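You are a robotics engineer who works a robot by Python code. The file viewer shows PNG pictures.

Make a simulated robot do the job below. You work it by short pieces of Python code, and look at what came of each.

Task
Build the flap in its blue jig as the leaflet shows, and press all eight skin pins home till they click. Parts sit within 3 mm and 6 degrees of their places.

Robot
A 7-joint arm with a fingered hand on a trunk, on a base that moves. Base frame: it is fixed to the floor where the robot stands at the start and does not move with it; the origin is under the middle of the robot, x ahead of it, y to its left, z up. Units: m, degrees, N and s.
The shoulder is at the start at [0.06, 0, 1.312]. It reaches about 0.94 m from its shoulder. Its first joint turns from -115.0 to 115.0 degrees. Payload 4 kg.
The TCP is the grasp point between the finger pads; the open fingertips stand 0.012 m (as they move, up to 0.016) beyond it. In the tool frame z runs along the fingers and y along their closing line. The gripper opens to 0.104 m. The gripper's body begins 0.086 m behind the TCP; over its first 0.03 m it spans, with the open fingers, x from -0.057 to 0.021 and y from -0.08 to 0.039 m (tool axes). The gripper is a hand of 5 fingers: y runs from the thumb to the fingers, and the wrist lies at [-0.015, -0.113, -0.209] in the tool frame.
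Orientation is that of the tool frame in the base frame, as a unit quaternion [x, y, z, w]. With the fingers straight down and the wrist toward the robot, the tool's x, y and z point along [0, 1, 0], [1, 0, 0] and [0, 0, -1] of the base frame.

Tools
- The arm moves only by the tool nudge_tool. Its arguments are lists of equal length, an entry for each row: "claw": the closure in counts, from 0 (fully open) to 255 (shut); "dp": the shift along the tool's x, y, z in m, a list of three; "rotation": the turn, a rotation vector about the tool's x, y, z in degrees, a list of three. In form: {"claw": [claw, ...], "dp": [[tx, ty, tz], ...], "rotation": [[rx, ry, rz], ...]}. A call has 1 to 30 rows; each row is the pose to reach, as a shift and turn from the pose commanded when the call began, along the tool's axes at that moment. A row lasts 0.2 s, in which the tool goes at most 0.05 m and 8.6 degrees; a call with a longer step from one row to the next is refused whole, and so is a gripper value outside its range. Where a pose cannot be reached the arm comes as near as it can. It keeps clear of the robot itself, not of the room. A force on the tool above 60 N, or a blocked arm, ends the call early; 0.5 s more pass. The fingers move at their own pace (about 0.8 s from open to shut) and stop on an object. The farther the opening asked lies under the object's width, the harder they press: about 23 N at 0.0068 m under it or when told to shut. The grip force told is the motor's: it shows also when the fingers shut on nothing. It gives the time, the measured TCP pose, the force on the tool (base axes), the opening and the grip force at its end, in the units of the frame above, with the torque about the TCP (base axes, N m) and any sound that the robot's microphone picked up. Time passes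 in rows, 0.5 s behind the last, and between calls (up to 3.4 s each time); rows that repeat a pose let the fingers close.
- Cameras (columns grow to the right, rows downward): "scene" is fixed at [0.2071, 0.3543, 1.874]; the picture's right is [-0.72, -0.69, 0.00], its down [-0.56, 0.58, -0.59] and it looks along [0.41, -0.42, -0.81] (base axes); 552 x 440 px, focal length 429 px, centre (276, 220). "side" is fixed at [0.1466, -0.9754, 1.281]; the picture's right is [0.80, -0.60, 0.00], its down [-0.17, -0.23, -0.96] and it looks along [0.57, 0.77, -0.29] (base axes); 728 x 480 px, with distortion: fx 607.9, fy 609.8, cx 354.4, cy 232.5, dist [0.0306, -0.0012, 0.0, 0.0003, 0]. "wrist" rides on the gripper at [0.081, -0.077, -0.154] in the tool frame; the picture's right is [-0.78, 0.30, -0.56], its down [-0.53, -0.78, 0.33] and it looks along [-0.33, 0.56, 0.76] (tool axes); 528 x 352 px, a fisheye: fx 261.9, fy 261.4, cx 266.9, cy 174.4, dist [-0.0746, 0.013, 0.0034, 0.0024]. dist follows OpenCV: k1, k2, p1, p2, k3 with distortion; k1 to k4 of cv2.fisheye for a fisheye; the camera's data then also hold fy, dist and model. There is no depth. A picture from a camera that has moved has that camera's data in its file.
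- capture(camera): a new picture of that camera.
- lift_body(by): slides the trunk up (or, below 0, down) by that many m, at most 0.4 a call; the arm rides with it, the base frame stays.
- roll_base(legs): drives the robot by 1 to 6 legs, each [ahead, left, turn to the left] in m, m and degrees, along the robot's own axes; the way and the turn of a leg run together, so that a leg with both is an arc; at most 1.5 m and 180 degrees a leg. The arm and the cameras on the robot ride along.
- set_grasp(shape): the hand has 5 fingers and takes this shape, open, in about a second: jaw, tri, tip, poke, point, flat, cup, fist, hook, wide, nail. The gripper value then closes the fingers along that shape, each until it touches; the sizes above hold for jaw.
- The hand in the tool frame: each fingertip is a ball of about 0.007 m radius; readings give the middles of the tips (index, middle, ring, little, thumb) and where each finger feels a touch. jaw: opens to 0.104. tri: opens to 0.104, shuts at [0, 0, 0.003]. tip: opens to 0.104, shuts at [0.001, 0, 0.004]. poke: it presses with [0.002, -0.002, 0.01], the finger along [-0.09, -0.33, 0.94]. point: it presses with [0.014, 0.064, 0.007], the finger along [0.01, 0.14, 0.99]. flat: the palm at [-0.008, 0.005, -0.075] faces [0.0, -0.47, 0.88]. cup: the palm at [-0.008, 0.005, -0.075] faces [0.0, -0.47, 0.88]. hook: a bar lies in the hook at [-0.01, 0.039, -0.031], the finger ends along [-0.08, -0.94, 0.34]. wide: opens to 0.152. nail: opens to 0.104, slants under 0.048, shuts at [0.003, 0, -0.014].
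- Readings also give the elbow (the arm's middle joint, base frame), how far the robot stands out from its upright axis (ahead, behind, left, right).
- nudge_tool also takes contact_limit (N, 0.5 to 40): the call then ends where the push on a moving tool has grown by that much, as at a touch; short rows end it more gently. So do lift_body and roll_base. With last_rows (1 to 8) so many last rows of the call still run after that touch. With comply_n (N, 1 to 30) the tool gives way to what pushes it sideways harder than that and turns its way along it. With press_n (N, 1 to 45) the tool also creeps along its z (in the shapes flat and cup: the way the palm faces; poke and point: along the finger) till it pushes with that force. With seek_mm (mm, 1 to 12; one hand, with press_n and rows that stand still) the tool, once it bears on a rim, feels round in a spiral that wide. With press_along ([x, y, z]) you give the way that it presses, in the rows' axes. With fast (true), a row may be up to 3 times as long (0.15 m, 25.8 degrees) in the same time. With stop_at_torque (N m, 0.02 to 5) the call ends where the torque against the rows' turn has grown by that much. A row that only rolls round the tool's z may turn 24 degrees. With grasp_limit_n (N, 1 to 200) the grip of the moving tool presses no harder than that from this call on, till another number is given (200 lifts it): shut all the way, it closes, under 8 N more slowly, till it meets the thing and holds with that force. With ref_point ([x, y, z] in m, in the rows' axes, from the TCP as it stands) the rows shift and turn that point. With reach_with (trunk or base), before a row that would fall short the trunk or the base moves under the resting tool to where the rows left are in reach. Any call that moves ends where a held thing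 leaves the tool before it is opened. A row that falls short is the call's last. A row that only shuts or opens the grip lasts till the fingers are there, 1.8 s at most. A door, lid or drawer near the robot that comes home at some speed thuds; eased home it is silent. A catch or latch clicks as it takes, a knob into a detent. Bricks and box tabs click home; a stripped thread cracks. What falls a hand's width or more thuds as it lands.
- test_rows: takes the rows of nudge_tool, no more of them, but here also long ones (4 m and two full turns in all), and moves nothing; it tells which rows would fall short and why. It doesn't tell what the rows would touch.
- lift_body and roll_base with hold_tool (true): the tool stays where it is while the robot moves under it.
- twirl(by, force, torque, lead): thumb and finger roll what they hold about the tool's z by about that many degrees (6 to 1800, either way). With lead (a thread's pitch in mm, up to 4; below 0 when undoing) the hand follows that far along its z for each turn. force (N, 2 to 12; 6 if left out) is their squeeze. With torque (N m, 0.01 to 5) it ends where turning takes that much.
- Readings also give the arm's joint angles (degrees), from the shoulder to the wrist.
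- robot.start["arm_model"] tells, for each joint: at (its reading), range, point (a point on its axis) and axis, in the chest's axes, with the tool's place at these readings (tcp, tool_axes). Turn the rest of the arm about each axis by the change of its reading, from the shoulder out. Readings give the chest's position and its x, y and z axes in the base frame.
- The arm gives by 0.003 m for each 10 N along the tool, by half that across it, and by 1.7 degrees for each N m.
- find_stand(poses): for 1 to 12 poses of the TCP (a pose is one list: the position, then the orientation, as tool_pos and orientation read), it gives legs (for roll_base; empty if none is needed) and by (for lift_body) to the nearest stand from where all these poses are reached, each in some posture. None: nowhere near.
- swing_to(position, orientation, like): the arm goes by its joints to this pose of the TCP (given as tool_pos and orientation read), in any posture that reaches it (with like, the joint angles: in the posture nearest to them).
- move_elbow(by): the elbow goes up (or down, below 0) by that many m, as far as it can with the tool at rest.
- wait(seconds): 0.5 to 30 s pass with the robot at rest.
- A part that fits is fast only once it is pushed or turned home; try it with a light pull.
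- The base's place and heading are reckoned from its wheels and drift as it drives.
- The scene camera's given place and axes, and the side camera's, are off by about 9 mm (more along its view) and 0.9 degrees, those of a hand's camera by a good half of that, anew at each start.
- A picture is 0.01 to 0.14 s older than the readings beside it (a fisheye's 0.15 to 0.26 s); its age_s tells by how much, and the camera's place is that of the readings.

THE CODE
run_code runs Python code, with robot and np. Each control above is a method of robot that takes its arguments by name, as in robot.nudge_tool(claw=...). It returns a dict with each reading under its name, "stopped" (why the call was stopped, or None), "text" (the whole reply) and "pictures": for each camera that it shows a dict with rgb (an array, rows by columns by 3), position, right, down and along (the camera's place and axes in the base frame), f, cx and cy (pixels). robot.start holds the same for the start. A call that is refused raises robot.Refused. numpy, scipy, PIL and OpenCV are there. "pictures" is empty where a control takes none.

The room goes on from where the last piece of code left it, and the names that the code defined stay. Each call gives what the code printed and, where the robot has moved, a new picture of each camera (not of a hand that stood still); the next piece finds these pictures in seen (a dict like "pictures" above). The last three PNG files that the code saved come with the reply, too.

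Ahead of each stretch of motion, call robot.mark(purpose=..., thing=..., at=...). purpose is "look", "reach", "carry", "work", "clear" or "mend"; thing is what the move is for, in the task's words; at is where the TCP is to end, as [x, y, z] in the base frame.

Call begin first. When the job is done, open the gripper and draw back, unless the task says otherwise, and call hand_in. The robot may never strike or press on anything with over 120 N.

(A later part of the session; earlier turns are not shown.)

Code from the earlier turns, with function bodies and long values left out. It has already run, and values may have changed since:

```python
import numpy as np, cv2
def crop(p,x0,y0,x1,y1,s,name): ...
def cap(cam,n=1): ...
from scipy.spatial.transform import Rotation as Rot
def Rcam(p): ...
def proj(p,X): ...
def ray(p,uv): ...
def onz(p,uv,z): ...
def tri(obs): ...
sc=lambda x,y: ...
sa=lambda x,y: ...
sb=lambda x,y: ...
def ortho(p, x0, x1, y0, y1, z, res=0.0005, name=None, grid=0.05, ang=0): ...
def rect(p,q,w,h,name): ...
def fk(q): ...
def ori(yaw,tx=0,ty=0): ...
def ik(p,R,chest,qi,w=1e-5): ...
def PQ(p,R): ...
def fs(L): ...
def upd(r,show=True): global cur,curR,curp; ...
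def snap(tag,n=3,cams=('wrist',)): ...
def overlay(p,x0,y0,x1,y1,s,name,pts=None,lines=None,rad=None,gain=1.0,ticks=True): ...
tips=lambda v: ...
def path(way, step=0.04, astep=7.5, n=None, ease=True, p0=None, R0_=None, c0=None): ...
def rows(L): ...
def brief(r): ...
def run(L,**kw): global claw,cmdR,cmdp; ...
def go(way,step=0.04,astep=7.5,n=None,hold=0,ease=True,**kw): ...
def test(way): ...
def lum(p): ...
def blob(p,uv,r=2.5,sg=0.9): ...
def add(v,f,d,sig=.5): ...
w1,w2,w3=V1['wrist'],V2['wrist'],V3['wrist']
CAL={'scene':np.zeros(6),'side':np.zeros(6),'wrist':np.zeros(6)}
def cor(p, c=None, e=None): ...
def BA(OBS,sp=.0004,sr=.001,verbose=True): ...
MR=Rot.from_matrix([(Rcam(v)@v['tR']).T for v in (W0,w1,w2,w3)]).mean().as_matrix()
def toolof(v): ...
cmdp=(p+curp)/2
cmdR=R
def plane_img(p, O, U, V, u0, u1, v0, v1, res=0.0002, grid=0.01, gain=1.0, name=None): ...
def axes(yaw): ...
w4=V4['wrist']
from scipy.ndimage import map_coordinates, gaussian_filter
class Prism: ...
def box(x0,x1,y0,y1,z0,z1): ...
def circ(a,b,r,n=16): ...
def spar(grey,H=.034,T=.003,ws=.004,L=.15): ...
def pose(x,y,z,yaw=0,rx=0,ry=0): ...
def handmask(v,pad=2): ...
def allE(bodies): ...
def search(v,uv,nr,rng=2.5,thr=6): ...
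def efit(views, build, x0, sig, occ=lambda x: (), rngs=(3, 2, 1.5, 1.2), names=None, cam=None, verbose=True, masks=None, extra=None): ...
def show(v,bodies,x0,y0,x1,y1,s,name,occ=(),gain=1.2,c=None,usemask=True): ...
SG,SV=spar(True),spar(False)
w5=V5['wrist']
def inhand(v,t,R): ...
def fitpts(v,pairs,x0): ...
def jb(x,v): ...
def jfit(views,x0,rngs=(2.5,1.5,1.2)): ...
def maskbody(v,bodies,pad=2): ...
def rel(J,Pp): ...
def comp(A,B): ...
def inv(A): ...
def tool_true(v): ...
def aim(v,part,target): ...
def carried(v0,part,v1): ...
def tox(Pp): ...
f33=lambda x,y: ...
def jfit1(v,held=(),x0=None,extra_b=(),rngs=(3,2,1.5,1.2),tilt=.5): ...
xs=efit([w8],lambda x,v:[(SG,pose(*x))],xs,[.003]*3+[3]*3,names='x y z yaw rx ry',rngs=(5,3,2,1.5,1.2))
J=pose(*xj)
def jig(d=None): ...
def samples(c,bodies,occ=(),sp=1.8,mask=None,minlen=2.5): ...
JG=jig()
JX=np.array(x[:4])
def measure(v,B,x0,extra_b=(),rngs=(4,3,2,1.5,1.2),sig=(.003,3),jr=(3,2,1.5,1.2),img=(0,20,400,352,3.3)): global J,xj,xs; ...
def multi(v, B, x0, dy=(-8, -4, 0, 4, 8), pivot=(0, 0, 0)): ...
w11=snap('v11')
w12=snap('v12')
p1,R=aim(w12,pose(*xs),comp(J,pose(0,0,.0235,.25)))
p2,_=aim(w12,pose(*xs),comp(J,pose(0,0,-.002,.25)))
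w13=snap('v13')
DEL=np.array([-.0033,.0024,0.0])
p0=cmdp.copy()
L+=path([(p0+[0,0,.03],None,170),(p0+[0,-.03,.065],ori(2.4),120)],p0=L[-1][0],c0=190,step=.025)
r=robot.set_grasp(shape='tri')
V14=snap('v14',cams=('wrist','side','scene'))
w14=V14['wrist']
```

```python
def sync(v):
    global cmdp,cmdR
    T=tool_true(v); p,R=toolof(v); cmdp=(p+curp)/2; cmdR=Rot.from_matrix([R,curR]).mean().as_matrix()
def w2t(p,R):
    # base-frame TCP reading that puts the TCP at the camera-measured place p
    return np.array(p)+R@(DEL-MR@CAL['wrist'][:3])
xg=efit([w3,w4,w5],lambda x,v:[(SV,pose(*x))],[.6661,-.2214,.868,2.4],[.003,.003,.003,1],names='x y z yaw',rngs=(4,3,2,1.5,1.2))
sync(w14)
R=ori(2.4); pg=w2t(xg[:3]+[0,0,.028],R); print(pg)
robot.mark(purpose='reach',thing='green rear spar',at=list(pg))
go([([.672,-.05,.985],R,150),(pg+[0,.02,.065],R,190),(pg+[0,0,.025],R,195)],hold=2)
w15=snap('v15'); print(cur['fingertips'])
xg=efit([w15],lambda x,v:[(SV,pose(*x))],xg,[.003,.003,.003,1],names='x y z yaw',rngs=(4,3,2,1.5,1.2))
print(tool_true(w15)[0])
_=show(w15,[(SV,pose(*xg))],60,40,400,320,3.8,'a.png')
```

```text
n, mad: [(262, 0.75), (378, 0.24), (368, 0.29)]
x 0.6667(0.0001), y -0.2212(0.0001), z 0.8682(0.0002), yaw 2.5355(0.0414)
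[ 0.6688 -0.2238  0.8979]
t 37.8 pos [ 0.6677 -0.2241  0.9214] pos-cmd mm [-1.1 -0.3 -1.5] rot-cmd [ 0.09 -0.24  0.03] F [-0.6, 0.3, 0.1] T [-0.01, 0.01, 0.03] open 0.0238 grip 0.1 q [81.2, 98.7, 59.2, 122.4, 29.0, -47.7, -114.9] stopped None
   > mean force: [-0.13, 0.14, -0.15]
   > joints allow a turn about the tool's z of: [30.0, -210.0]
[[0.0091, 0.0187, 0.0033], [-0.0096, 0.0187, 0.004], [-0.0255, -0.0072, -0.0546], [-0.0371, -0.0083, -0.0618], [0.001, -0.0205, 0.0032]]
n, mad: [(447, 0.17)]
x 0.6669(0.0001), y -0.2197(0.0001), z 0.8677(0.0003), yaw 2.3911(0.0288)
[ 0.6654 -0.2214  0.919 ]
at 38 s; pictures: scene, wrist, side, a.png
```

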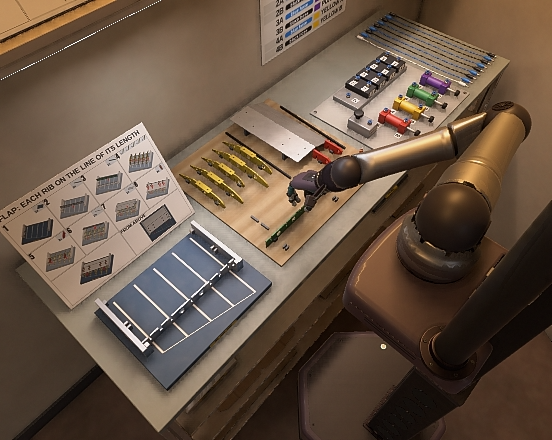

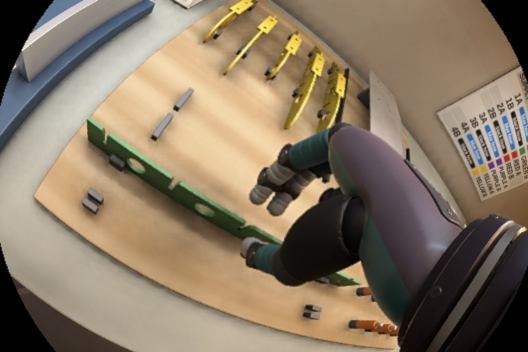

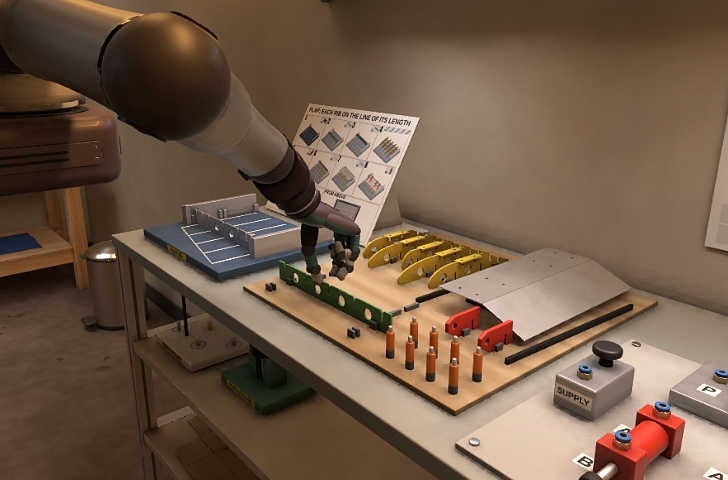

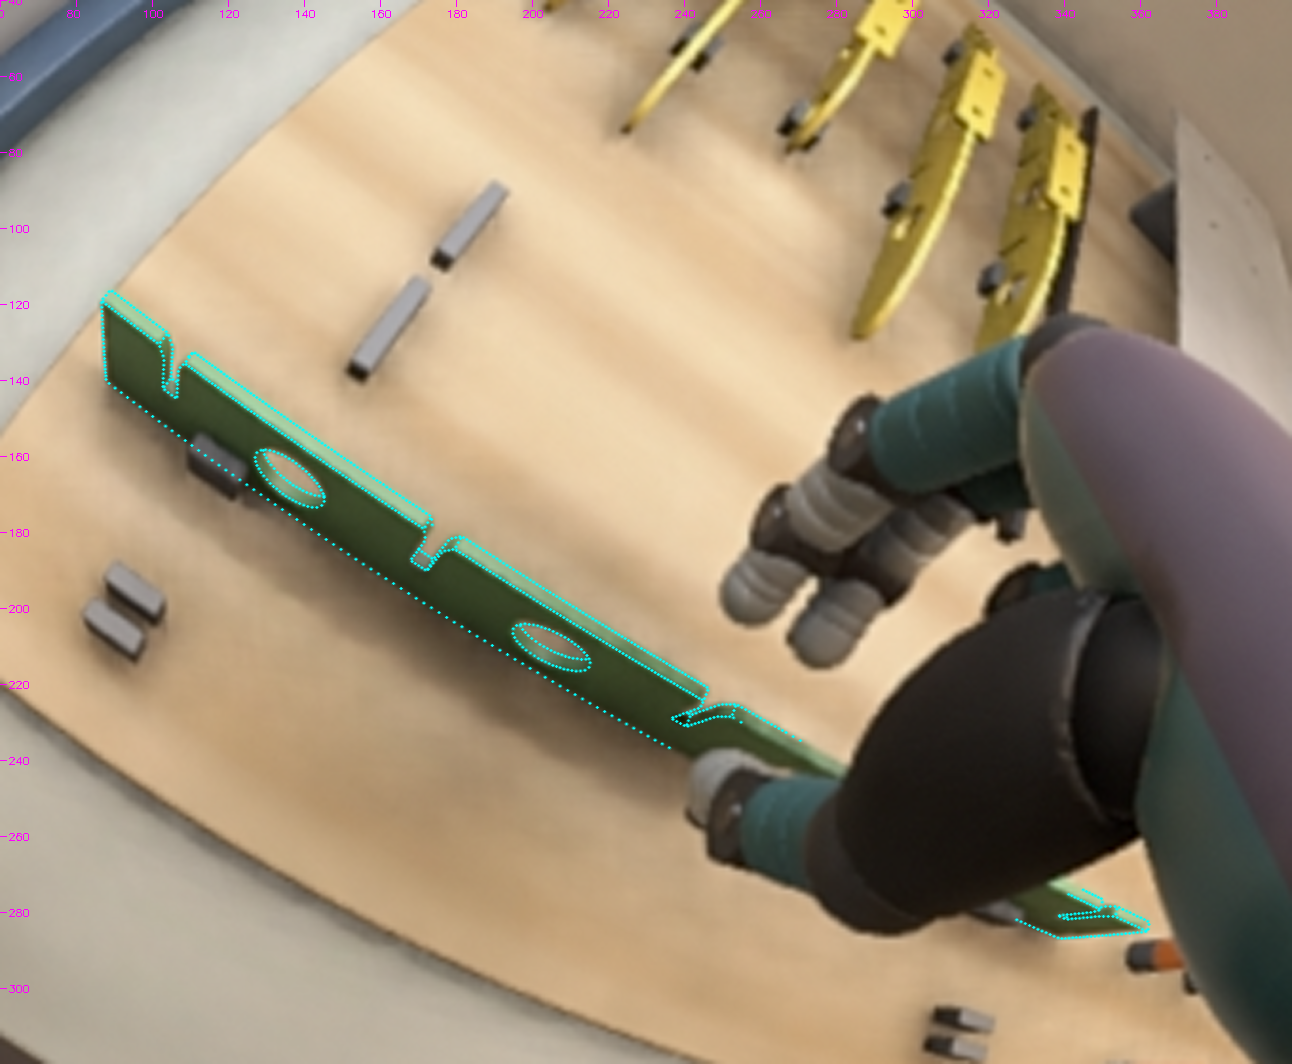

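```python
def to_tool(v,target):
    T=tool_true(v); return cmdp+target[0]-T[0], target[1]@T[1].T@cmdR
p,R=to_tool(w15,(xg[:3]+[0,0,.0285],ori(xg[3])))
L=path([(p,R,205)],n=3,ease=False)+[(p,R,225)]+[(p,R,255)]*3
run(L,grasp_limit_n=10); print(cur['fingertips'])
w16=snap('v16')
xg=efit([w16],lambda x,v:[(SV,pose(*x))],np.r_[xg,0,0],[.003]*3+[1,1,2],names='x y z yaw rx ry',rngs=(4,3,2,1.5,1.2)); print(inhand(w16,*pose(*xg)))
assert cur['grip_force']>5
tgt=comp(pose(*JX),pose(.070,0,.052)); p,R=aim(w16,pose(*xg),tgt); p0=cmdp.copy()
robot.mark(purpose='carry',thing='green rear spar',at=[float(a) for a in p-[0,0,.052]])
L=path([(p0+[0,0,.018],None)],step=.008,ease=False)
L+=path([(p0+[0,0,.045],None),(p0+[.01,.06,.08],None),(p+[-.01,-.06,.012],R),(p,R)],p0=L[-1][0],step=.04)
run(L+[L[-1]]*3)
w17=snap('v17'); print(cur['fingertips'])
PLACED=[(SG,pose(0,0,0))]
_=measure(w17,SV,multi(w17,SV,tox(carried(w16,pose(*xg),w17)),dy=(-4,0,4)),extra_b=PLACED)
```

```text
t 40.7 pos [ 0.6681 -0.2211  0.8997] pos-cmd mm [-2.2  0.9 -0.4] rot-cmd [-0.01 -0.04 -0.24] F [1.5, -0.4, 0.2] T [-0.04, -0.01, 0.02] open 0.0018 grip 9.9 q [80.7, 102.4, 57.2, 119.7, 25.7, -47.8, -114.8] stopped None
   > mean force: [0.57, 0.23, 0.28]
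   > touch: [[0.0078, 0.0009, 0.0042], [-0.0077, 0.0005, 0.004], -, -, [-0.0004, -0.0016, 0.0017]]
   > joints allow a turn about the tool's z of: [20.0, -210.0]
[[0.0075, 0.0055, 0.0044], [-0.0085, 0.006, 0.0038], [-0.0251, -0.0066, -0.0617], [-0.0356, -0.0089, -0.068], [0.0001, -0.0079, 0.002]]
n, mad: [(374, 0.13)]
x 0.6661(0.0002), y -0.2212(0.0001), z 0.8691(0.0004), yaw 2.5338(0.0676), rx 0.2618(0.1851), ry -2.9188(0.1713)
(array([ 0.0006, -0.0013,  0.0306]), array([-3.1951,  0.4749, -0.3999]))
t 45.6 pos [0.7472 0.184  0.9656] pos-cmd mm [0.4 0.5 2. ] rot-cmd [-0.17 -0.04 -0.24] F [0.1, -0.6, -0.1] T [0.0, 0.02, 0.01] open 0.002 grip 10.0 q [6.1, 105.8, 84.7, 90.2, 40.0, -82.3, -92.8] stopped None
   > mean force: [-0.1, 0.11, -0.83]
   > touch: [[0.0081, 0.0013, 0.0036], [-0.0085, 0.0005, 0.0032], -, -, [-0.0003, -0.0015, 0.002]]
   > joints allow a turn about the tool's z of: [120.0, -60.0]
[[0.0078, 0.0057, 0.0037], [-0.0077, 0.0055, 0.0039], [-0.0244, -0.0049, -0.0654], [-0.0368, -0.0059, -0.0705], [0.0001, -0.0079, 0.002]]
-4 0.81; 0 0.78; 4 0.11; 
n, mad: [(453, 0.1)]
x 0.7415(0.0001), y 0.1827(0.0001), z 0.9338(0.0002), yaw 0.3881(0.0569), rx 1.2541(0.1181), ry 6.5494(0.1262)
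n, mad: [(1595, 0.28)]
jx 0.6717(0.0000), jy 0.1831(0.0000), jz 0.8818(0.0001), jyaw 2.4588(0.0181), rx -1.6922(0.0549), ry 0.2937(0.0730)
in jig frame: mm [69.45 -4.91 52.28] yaw,ry,rx [-1.88  6.31  2.97]
in hand (array([ 0.0012, -0.0046,  0.0301]), array([3.4509, 1.8684, 1.6522]))
at 46 s; pictures: scene, wrist, side, a.png
```

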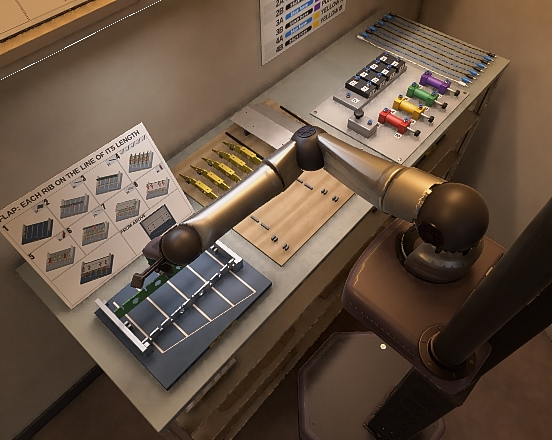

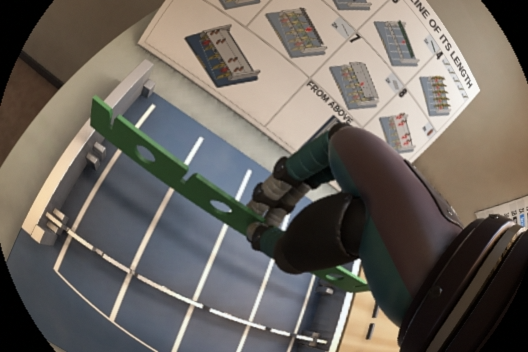

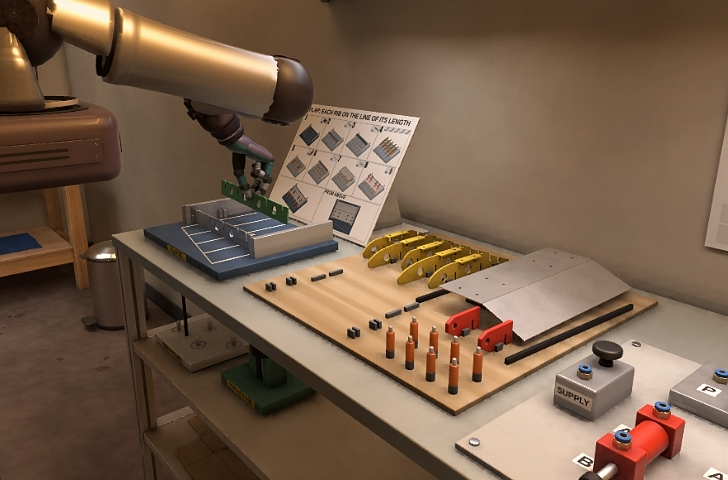

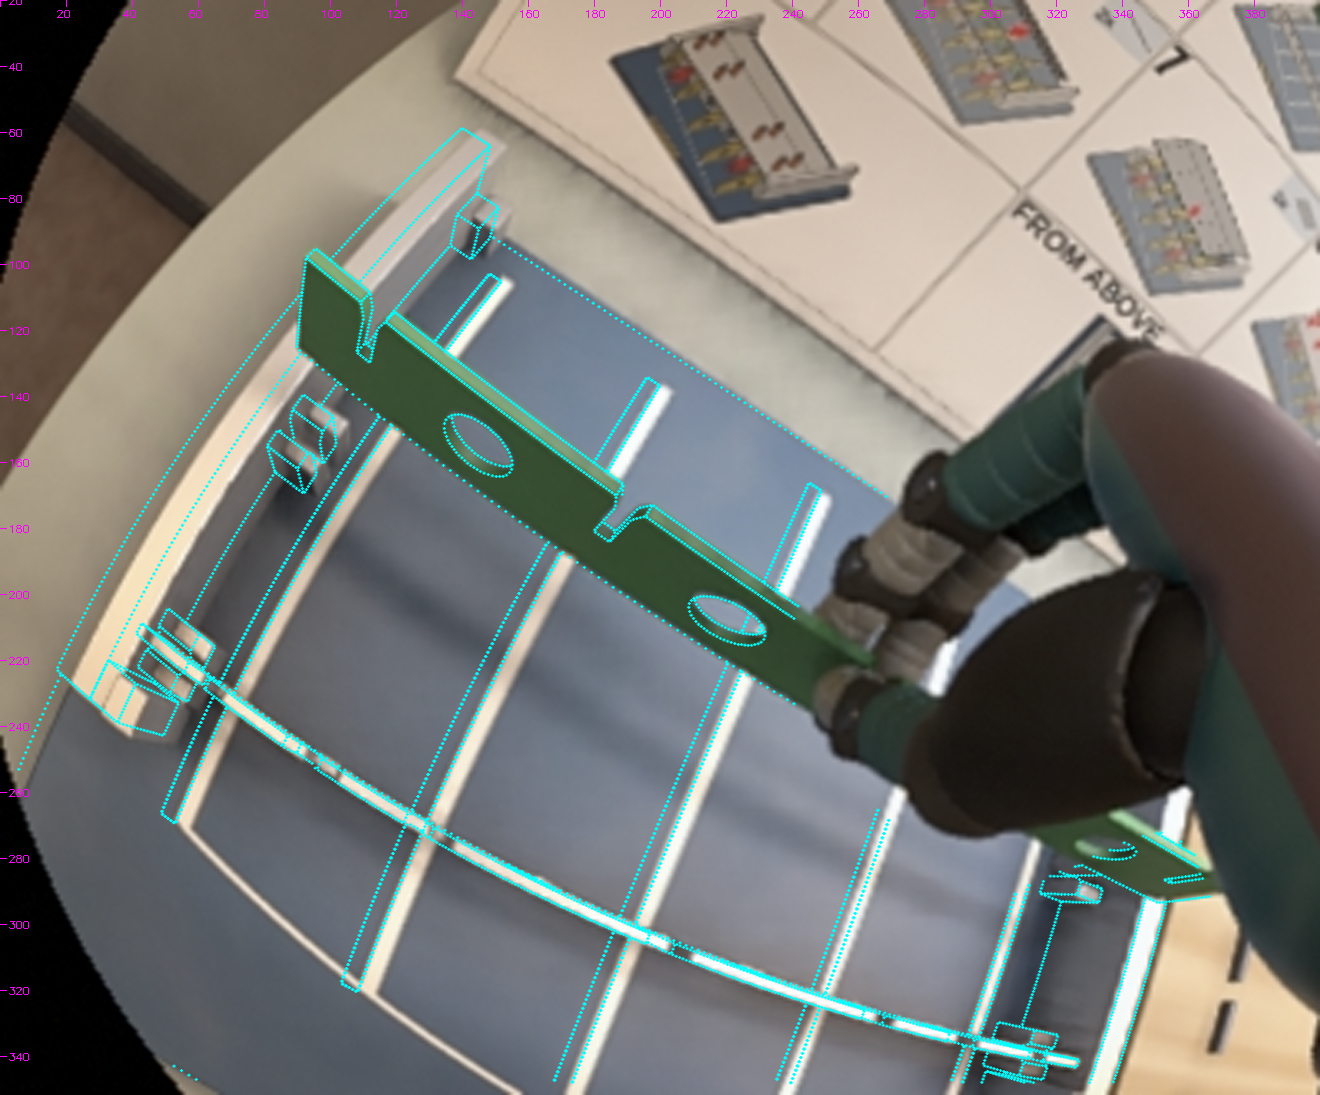

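```python
def gradmaps(v):
    if 'G' not in v:
        F=[gaussian_filter(v['rgb'][...,k].astype(np.float32),.7) for k in range(3)]
        v['G']=np.stack([np.stack(np.gradient(f)[::-1],-1) for f in F],2)  # h,w,3,2
    return v['G']
def support(v,uv,nr):
    G=gradmaps(v); h,w=G.shape[:2]; m=(uv-.5).astype(np.float32)
    g=np.stack([cv2.remap(np.ascontiguousarray(G[:,:,k]),m[None,:,0],m[None,:,1],cv2.INTER_LINEAR)[0] for k in range(3)],1)
    a=np.linalg.norm((g*nr[:,None]).sum(2),axis=1); return np.sqrt(a).mean()
def coarse(v,bodies,span=(.005,.005,.003),st=.001,occ=(),mask=None):
    c=cor(v); ix,t,X,uv,nr=samples(c,bodies,occ,mask=v.get('mask',handmask(v)) if mask is None else mask); best=(-1,None)
    if len(X)>900: k=np.random.default_rng(0).choice(len(X),900,replace=False); X,nr=X[k],nr[k]
    for dx in np.arange(-span[0],span[0]+1e-9,st):
        for dy in np.arange(-span[1],span[1]+1e-9,st):
            for dz in np.arange(-span[2],span[2]+1e-9,st):
                s=support(v,proj(c,X+[dx,dy,dz]),nr)
                if s>best[0]: best=(s,np.array([dx,dy,dz]))
    return best[1]
def jfit1(v,held=(),x0=None,extra_b=(),rngs=(2,1.5,1.2),tilt=.3):
    if held: v['mask']=maskbody(v,held)
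    x0=np.r_[JX,0,0] if x0 is None else np.r_[x0,0,0][:6]
    def b(x,v):
        t,R=pose(*x); return [(JG,(t,R))]+[(B,(t+R@a,R@Q)) for B,(a,Q) in extra_b]
    x0[:3]+=coarse(v,b(x0,v),span=(.006,.006,.003))
    x=efit([v],b,x0,[.002]*3+[.5,tilt,tilt],names='jx jy jz jyaw rx ry',rngs=rngs)
    v.pop('mask',None); v['jig']=x; return x
_=measure(w17,SV,xs,extra_b=PLACED,jr=(2,1.5,1.2))
```

```text
n, mad: [(453, 0.1)]
x 0.7415(0.0001), y 0.1827(0.0001), z 0.9338(0.0002), yaw 0.3880(0.0569), rx 1.2540(0.1181), ry 6.5494(0.1262)
n, mad: [(2714, 0.19)]
jx 0.6721(0.0000), jy 0.1779(0.0000), jz 0.8800(0.0001), jyaw 2.4422(0.0130), rx -0.1296(0.0334), ry -0.0817(0.0471)
in jig frame: mm [69.57  1.75 53.72] yaw,ry,rx [-2.04  6.64  1.38]
in hand (array([ 0.0012, -0.0046,  0.0301]), array([3.4509, 1.8684, 1.6522]))
at 46 s; pictures: a.png
```

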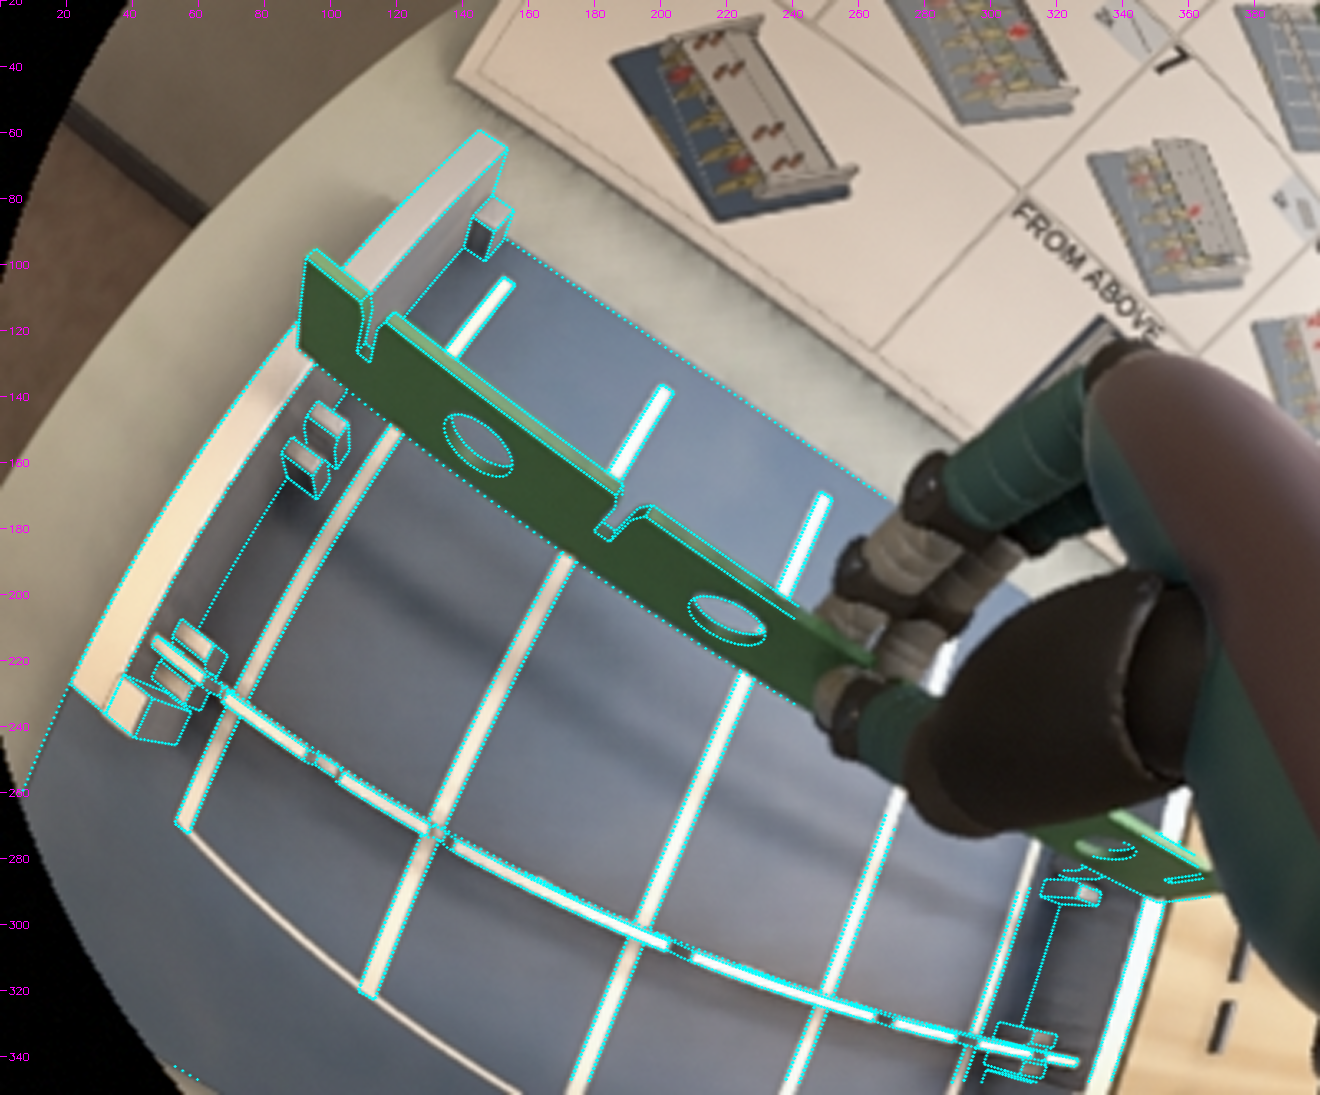

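```python
p,R=aim(w17,pose(*xs),comp(J,pose(.070,0,.047)))
go([(p,R)],step=.005,astep=2.5,hold=3)
w18=snap('v18'); print(cur['fingertips'])
t,e=measure(w18,SV,multi(w18,SV,tox(carried(w17,pose(*xs),w18)),dy=(0,)),extra_b=PLACED,jr=(2,1.5,1.2))
```

```text
t 47.3 pos [0.7446 0.183  0.9569] pos-cmd mm [ 0.6  0.6 -0.2] rot-cmd [-0.05 -0.2   0.04] F [0.0, -0.3, -1.2] T [-0.04, 0.03, 0.0] open 0.0005 grip 9.9 q [6.1, 105.7, 80.1, 93.3, 32.4, -81.9, -89.1] stopped None
   > mean force: [-0.16, -0.34, -0.77]
   > touch: [[0.0094, 0.0014, 0.0038], [-0.0076, 0.0002, 0.0025], -, -, [0.0006, -0.0021, 0.0029]]
   > joints allow a turn about the tool's z of: [240.0, -60.0]
[[0.0084, 0.0055, 0.0036], [-0.0077, 0.0055, 0.0039], [-0.025, -0.0035, -0.065], [-0.0368, -0.0059, -0.0705], [0.0001, -0.0079, 0.002]]
0 0.82; 
n, mad: [(451, 0.1)]
x 0.7407(0.0001), y 0.1829(0.0001), z 0.9267(0.0002), yaw 1.6076(0.0604), rx -2.6634(0.1117), ry 2.3207(0.1295)
n, mad: [(2503, 0.17)]
jx 0.6713(0.0000), jy 0.1824(0.0000), jz 0.8803(0.0001), jyaw 2.5165(0.0132), rx 0.0075(0.0303), ry 0.0208(0.0380)
in jig frame: mm [69.26 -2.63 46.42] yaw,ry,rx [-0.91  2.3  -2.67]
in hand (array([ 0.0001, -0.0058,  0.0301]), array([ 5.9501, -0.6765,  2.5877]))
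at 47 s; pictures: scene, wrist, side, a.png
```

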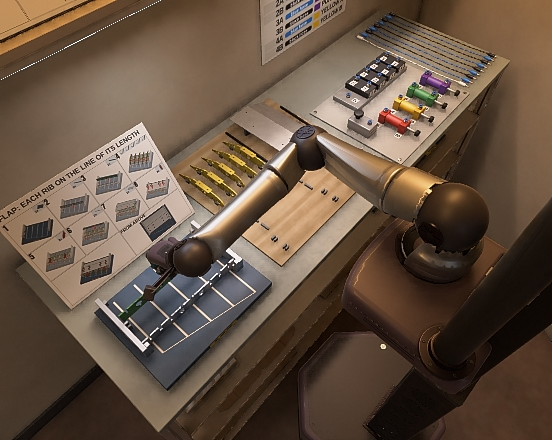

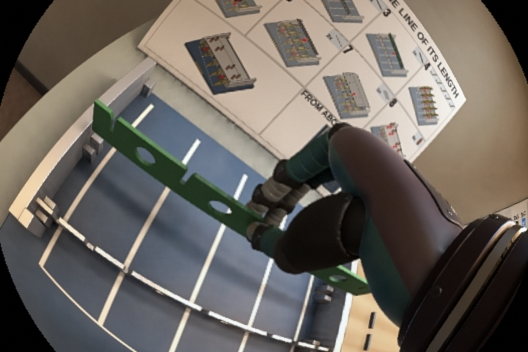

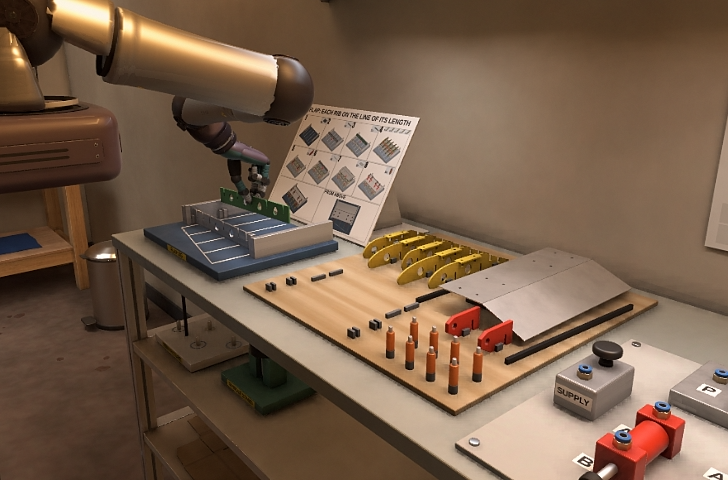

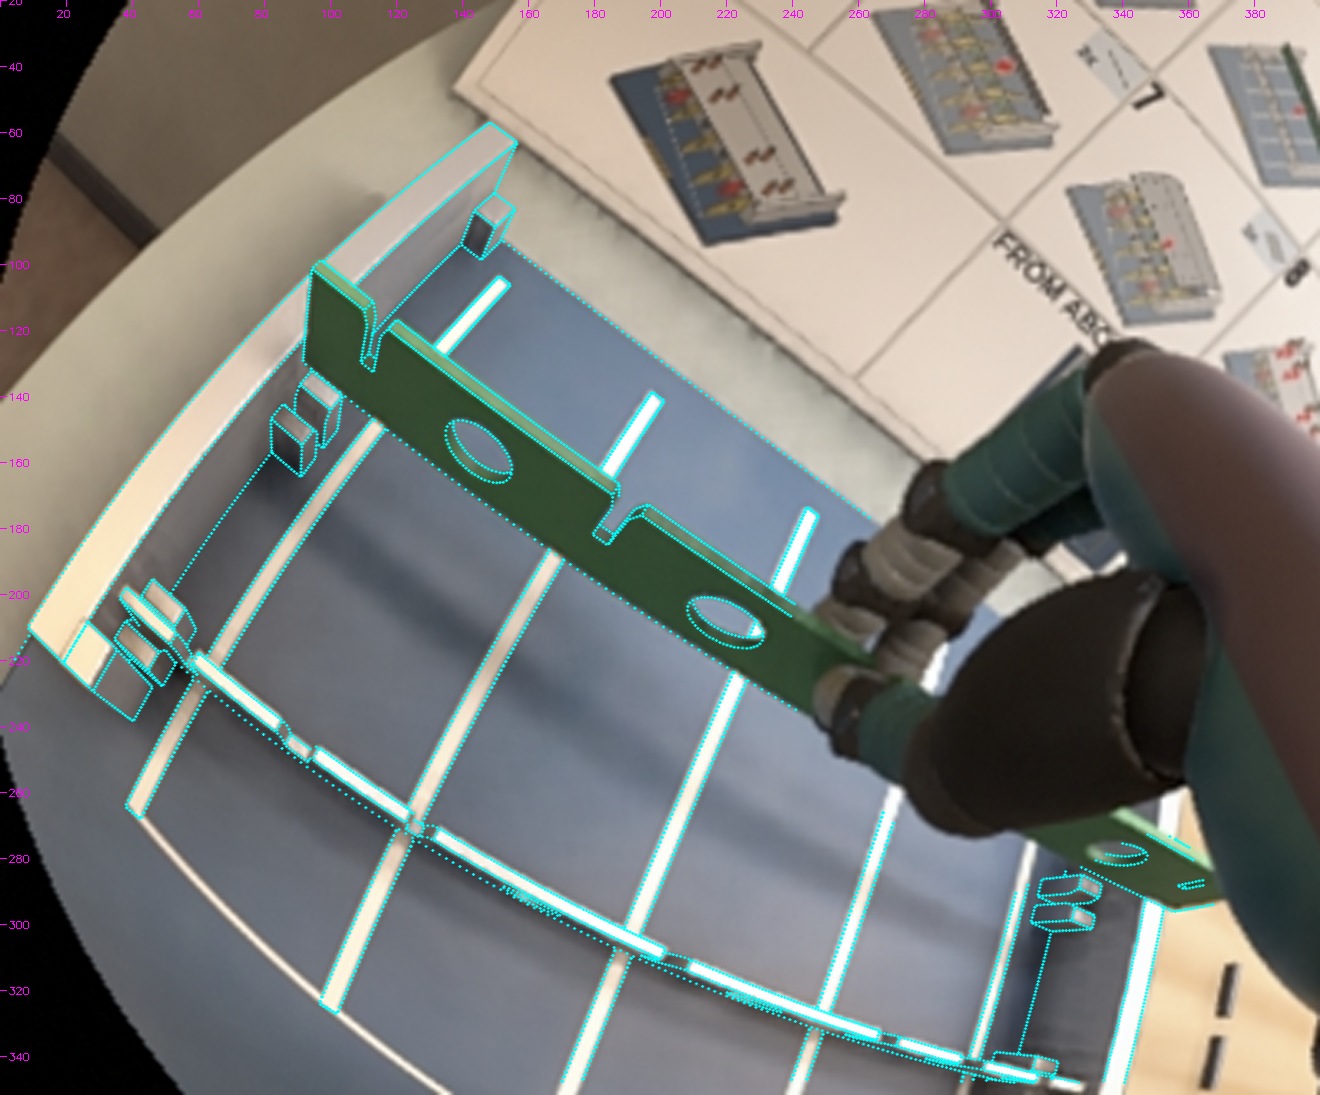

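```python
p1,R=aim(w18,pose(*xs),comp(J,pose(.070,0,.047,0,-.6,.5)))
p2=p1-[0,0,.020]
L=path([(p1,R)],n=3,ease=False); L+=[L[-1]]; L+=path([(p2,R)],p0=p1,R0_=R,n=5,ease=False); L+=[L[-1]]*3
run(L,contact_limit=3)
w19=snap('v19'); print(cur['fingertips'])
t,e=measure(w19,SV,multi(w19,SV,tox(carried(w18,pose(*xs),w19)),dy=(0,)),extra_b=PLACED,jr=(2,1.5,1.2))
```

```text
t 49.9 pos [0.746  0.1831 0.9378] pos-cmd mm [ 2.3 -0.9 -0.1] rot-cmd [-0.13  0.24 -0.08] F [0.5, 1.5, -0.1] T [0.06, -0.01, -0.03] open 0.0005 grip 10.2 q [7.3, 108.1, 78.1, 93.5, 27.9, -79.0, -86.9] stopped None
   > mean force: [0.14, 1.24, -0.79]
   > touch: [[0.0085, 0.0013, 0.0043], [-0.0087, 0.0001, 0.0032], -, -, [0.0007, -0.0022, 0.0024]]
   > joints allow a turn about the tool's z of: [60.0, -60.0]
[[0.0084, 0.0055, 0.0036], [-0.0077, 0.0055, 0.0039], [-0.025, -0.0035, -0.065], [-0.0368, -0.0059, -0.0705], [0.0011, -0.0079, 0.0023]]
0 0.81; 
n, mad: [(456, 0.11)]
x 0.7410(0.0001), y 0.1822(0.0001), z 0.9067(0.0002), yaw 1.9986(0.0645), rx -1.0381(0.1185), ry 0.8812(0.1323)
n, mad: [(2525, 0.18)]
jx 0.6717(0.0000), jy 0.1800(0.0000), jz 0.8796(0.0001), jyaw 2.4778(0.0127), rx 0.0676(0.0279), ry -0.0058(0.0348)
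in jig frame: mm [69.35 -0.77 27.11] yaw,ry,rx [-0.48  0.89 -1.11]
in hand (array([ 0.0003, -0.0059,  0.03  ]), array([ 6.02  , -1.0963,  2.8097]))
at 50 s; pictures: scene, wrist, side, a.png
```

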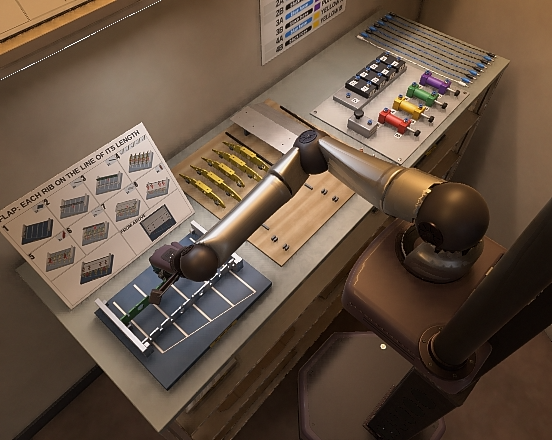

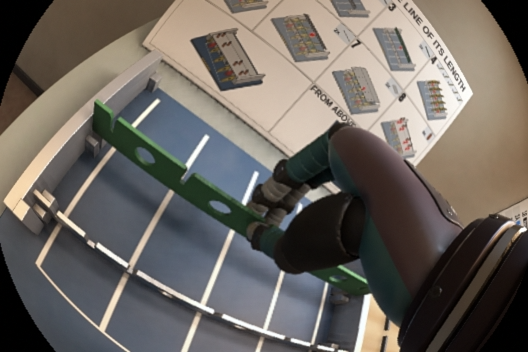

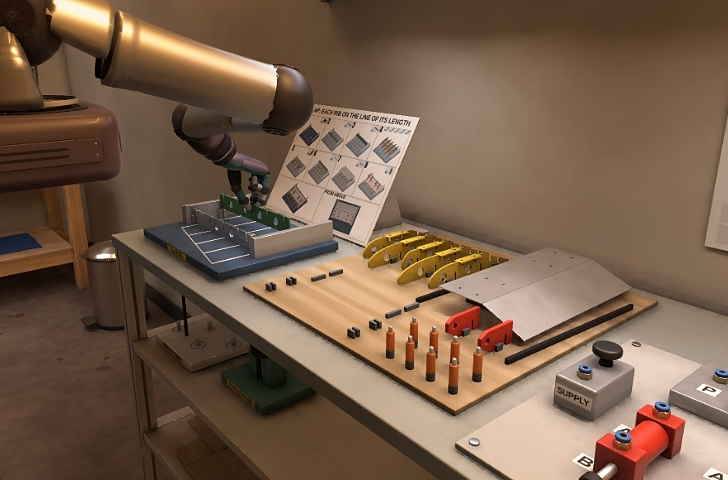

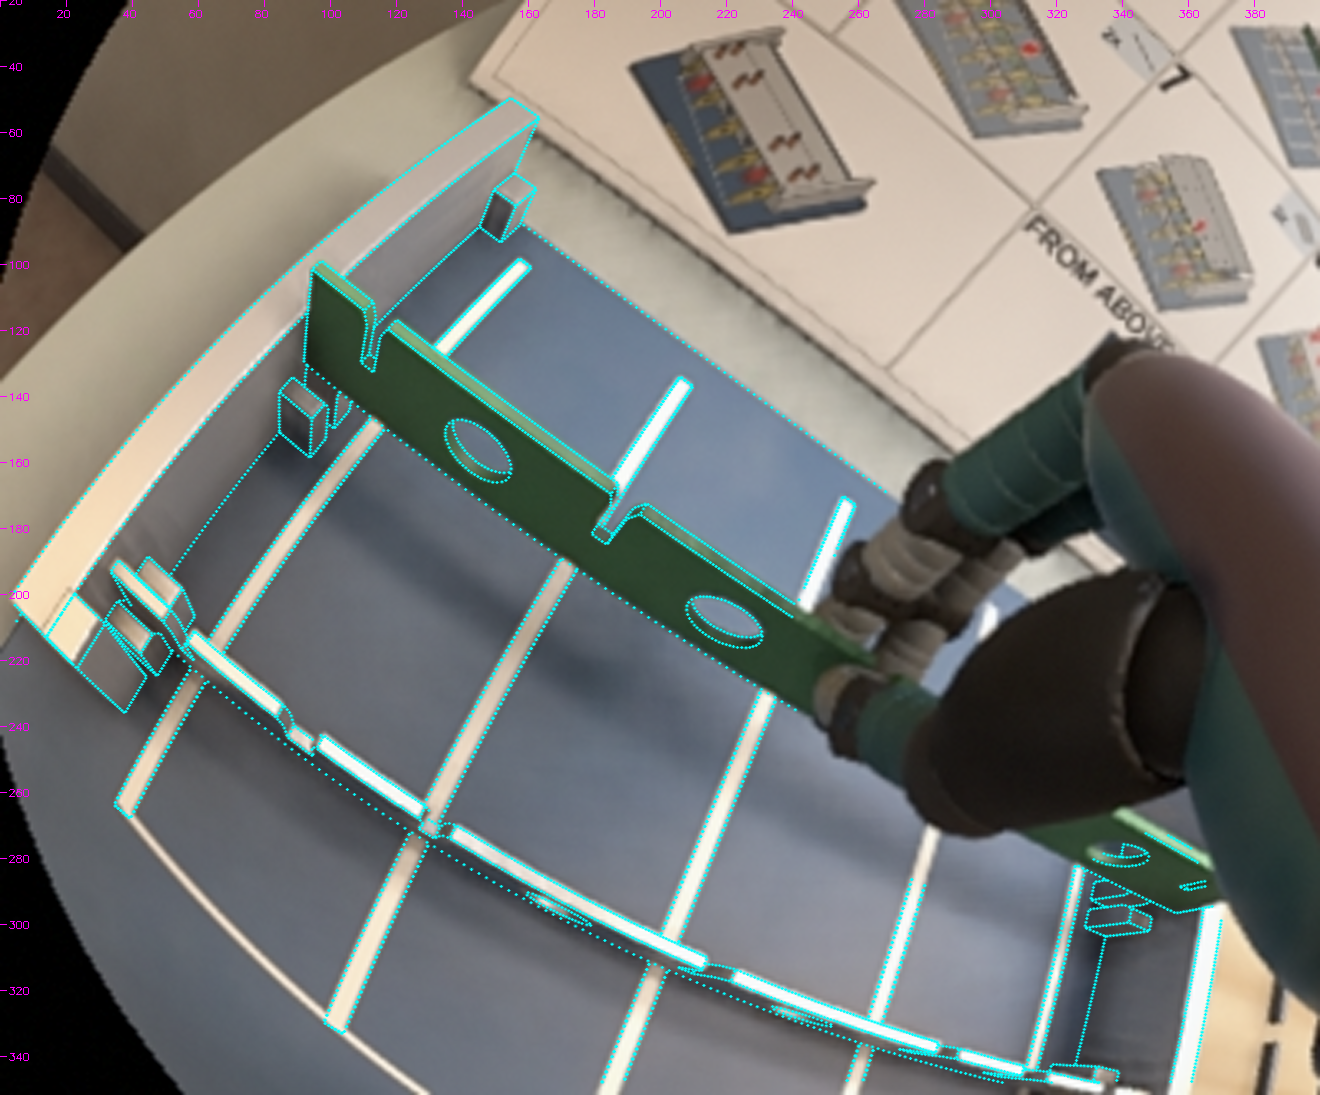

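```python
p1,R=aim(w19,pose(*xs),comp(J,pose(.0697,0,.025,0,-.2,0)))
p2=p1-[0,0,.027]
L=path([(p1,R)],n=1,ease=False); L+=[L[-1]]; L+=path([(p2,R)],p0=p1,R0_=R,n=7,ease=False); L+=[L[-1]]*2
run(L,contact_limit=5)
w20=snap('v20'); print(cur['fingertips'])
t,e=measure(w20,SV,multi(w20,SV,tox(carried(w19,pose(*xs),w20)),dy=(0,)),extra_b=PLACED,jr=(2,1.5,1.2))
```

```text
t 51.6 pos [0.7435 0.1846 0.929 ] pos-cmd mm [0. 0. 0.] rot-cmd [-0.14 -0.09 -0.11] F [-0.2, -0.1, -0.2] T [-0.06, 0.02, 0.02] open 0.0012 grip 10.2 q [7.6, 108.6, 76.6, 93.5, 25.7, -77.4, -85.2] stopped stopped in row 6: the force on the tool changed by as much as was asked; the commanded pose now lies on the row's line, as far along as the tool got
   > touch: [[0.009, 0.0003, 0.0021], [-0.0076, 0.0009, 0.0036], -, -, [0.0, -0.0026, 0.0021]]
   > joints allow a turn about the tool's z of: [40.0, -60.0]
   > stopped in row 6: the force on the tool changed by as much as was asked; the commanded pose now lies on the row's line, as far along as the tool got
[[0.0091, 0.0055, 0.0035], [-0.0084, 0.0056, 0.0043], [-0.025, -0.0035, -0.065], [-0.0368, -0.0059, -0.0705], [0.0, -0.0062, 0.0017]]
0 0.82; 
n, mad: [(439, 0.1)]
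x 0.7406(0.0001), y 0.1845(0.0001), z 0.9017(0.0003), yaw 4.2382(0.0684), rx -0.0062(0.1263), ry 0.9160(0.1348)
n, mad: [(2494, 0.18)]
jx 0.6705(0.0000), jy 0.1816(0.0000), jz 0.8812(0.0001), jyaw 2.5073(0.0125), rx 0.0222(0.0271), ry 0.0620(0.0326)
in jig frame: mm [70.08 -0.1  20.66] yaw,ry,rx [ 1.73  0.85 -0.03]
in hand (array([-0.0004, -0.0061,  0.0283]), array([ 7.1976, -0.8924,  1.0666]))
at 52 s; pictures: scene, wrist, side, a.png
```

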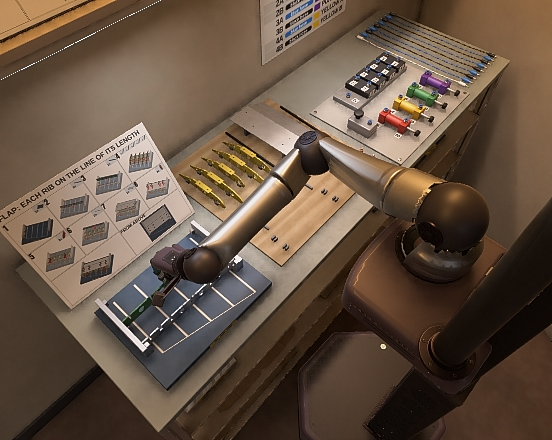

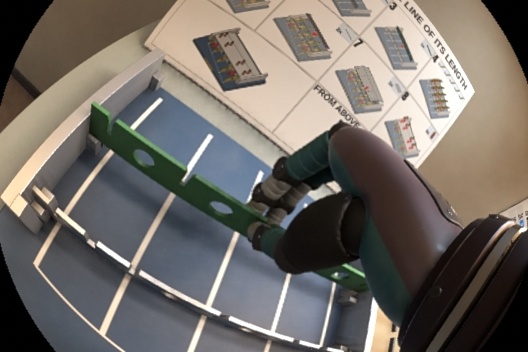

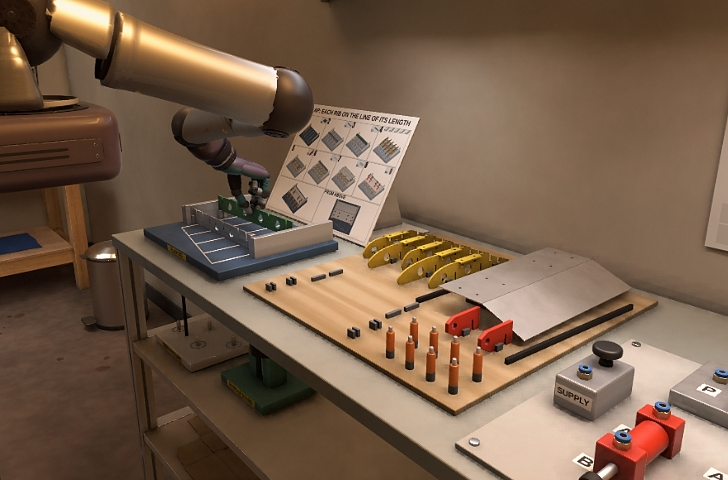

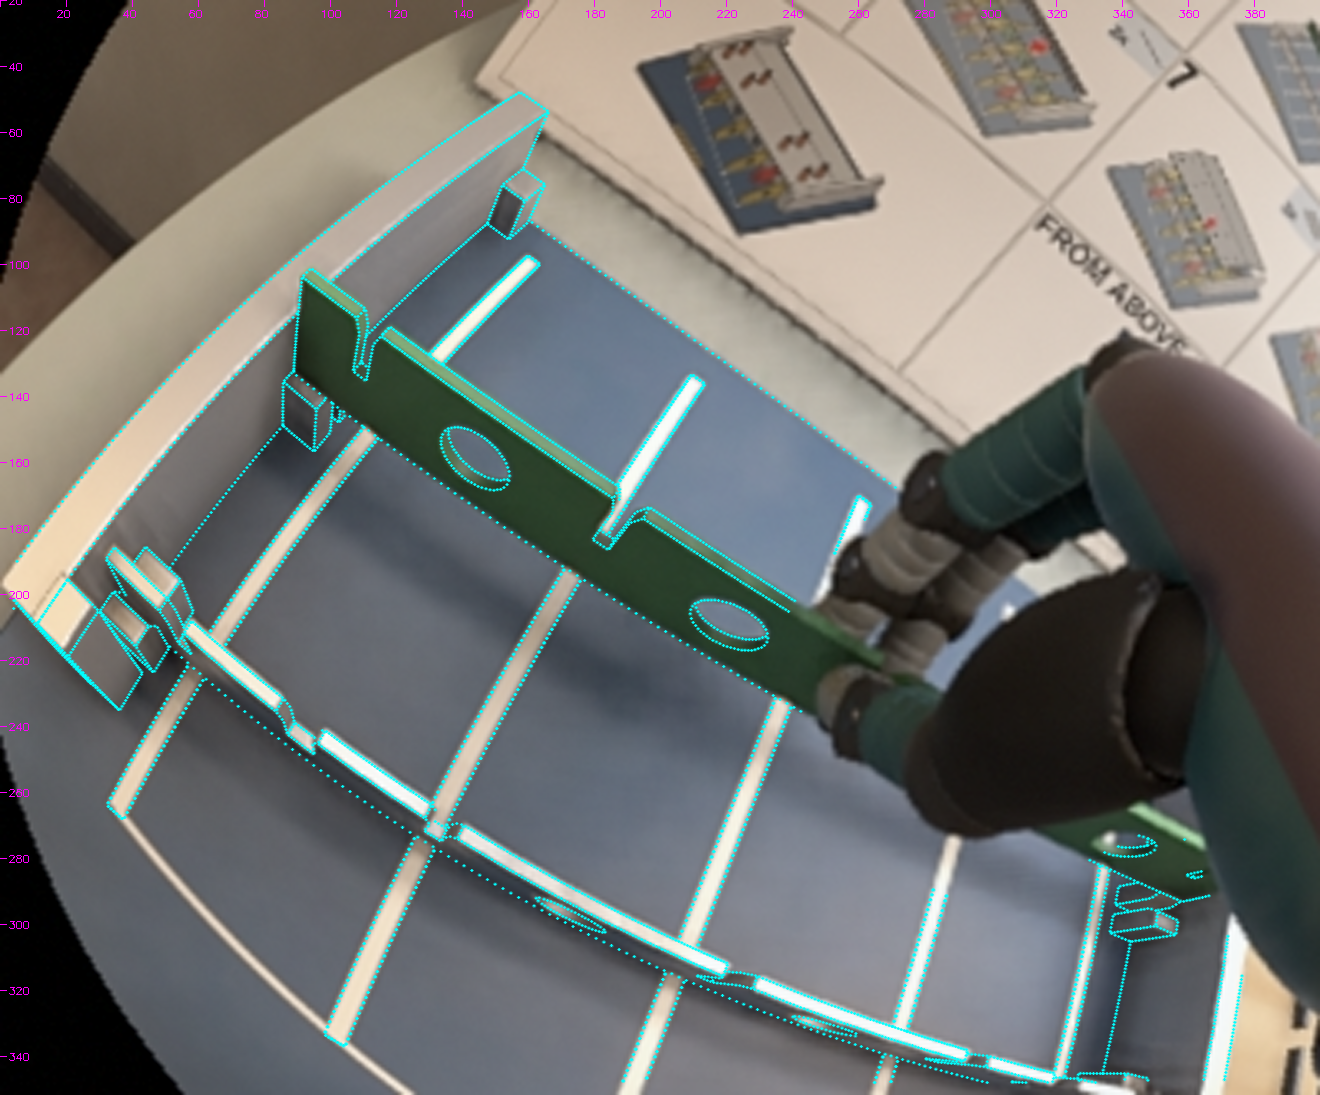

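```python
p1,R=aim(w20,pose(*xs),comp(J,pose(.0698,0,.0203,0,0,.3)))
p2=p1-[0,0,.0225]
L=path([(p1,R)],n=3,ease=False); L+=[L[-1]]*2; L+=path([(p1-[0,0,.004],R)],p0=p1,R0_=R,n=3,ease=False); L+=path([(p2,R)],p0=L[-1][0],R0_=R,n=5,ease=False); L+=[L[-1]]*2
run(L,contact_limit=4)
w21=snap('v21'); print(cur['fingertips'])
t,e=measure(w21,SV,multi(w21,SV,tox(carried(w20,pose(*xs),w21)),dy=(-2,0,2)),extra_b=PLACED,jr=(2,1.5,1.2))
```

```text
t 53.9 pos [0.7433 0.1841 0.9306] pos-cmd mm [0. 0. 0.] rot-cmd [0.14 0.25 0.01] F [0.2, 0.8, 0.4] T [0.02, -0.01, 0.03] open 0.0014 grip 9.9 q [7.0, 108.7, 76.6, 93.4, 25.5, -78.7, -83.5] stopped stopped in row 9: the force on the tool changed by as much as was asked; the commanded pose now lies on the row's line, as far along as the tool got
   > touch: [[0.0097, 0.0, 0.0028], [-0.0093, 0.0, 0.0027], -, -, [-0.0003, -0.0033, 0.0025]]
   > joints allow a turn about the tool's z of: [40.0, -70.0]
   > stopped in row 9: the force on the tool changed by as much as was asked; the commanded pose now lies on the row's line, as far along as the tool got
[[0.0087, 0.0053, 0.0027], [-0.009, 0.0054, 0.0043], [-0.025, -0.0035, -0.065], [-0.0368, -0.0059, -0.0705], [-0.0001, -0.0082, 0.0026]]
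-2 0.8; 0 0.8; 2 0.8; 
n, mad: [(425, 0.12)]
x 0.7399(0.0001), y 0.1849(0.0001), z 0.9003(0.0003), yaw 4.4665(0.0820), rx 0.0524(0.1490), ry 1.3739(0.1369)
n, mad: [(2544, 0.19)]
jx 0.6717(0.0000), jy 0.1813(0.0000), jz 0.8798(0.0001), jyaw 2.5770(0.0122), rx 0.0251(0.0275), ry 0.0968(0.0326)
in jig frame: mm [68.3   0.47 20.63] yaw,ry,rx [1.89 1.28 0.02]
in hand (array([-0.0008, -0.0067,  0.0282]), array([ 7.842 , -0.9099, -0.6392]))
at 54 s; pictures: scene, wrist, side, a.png
```

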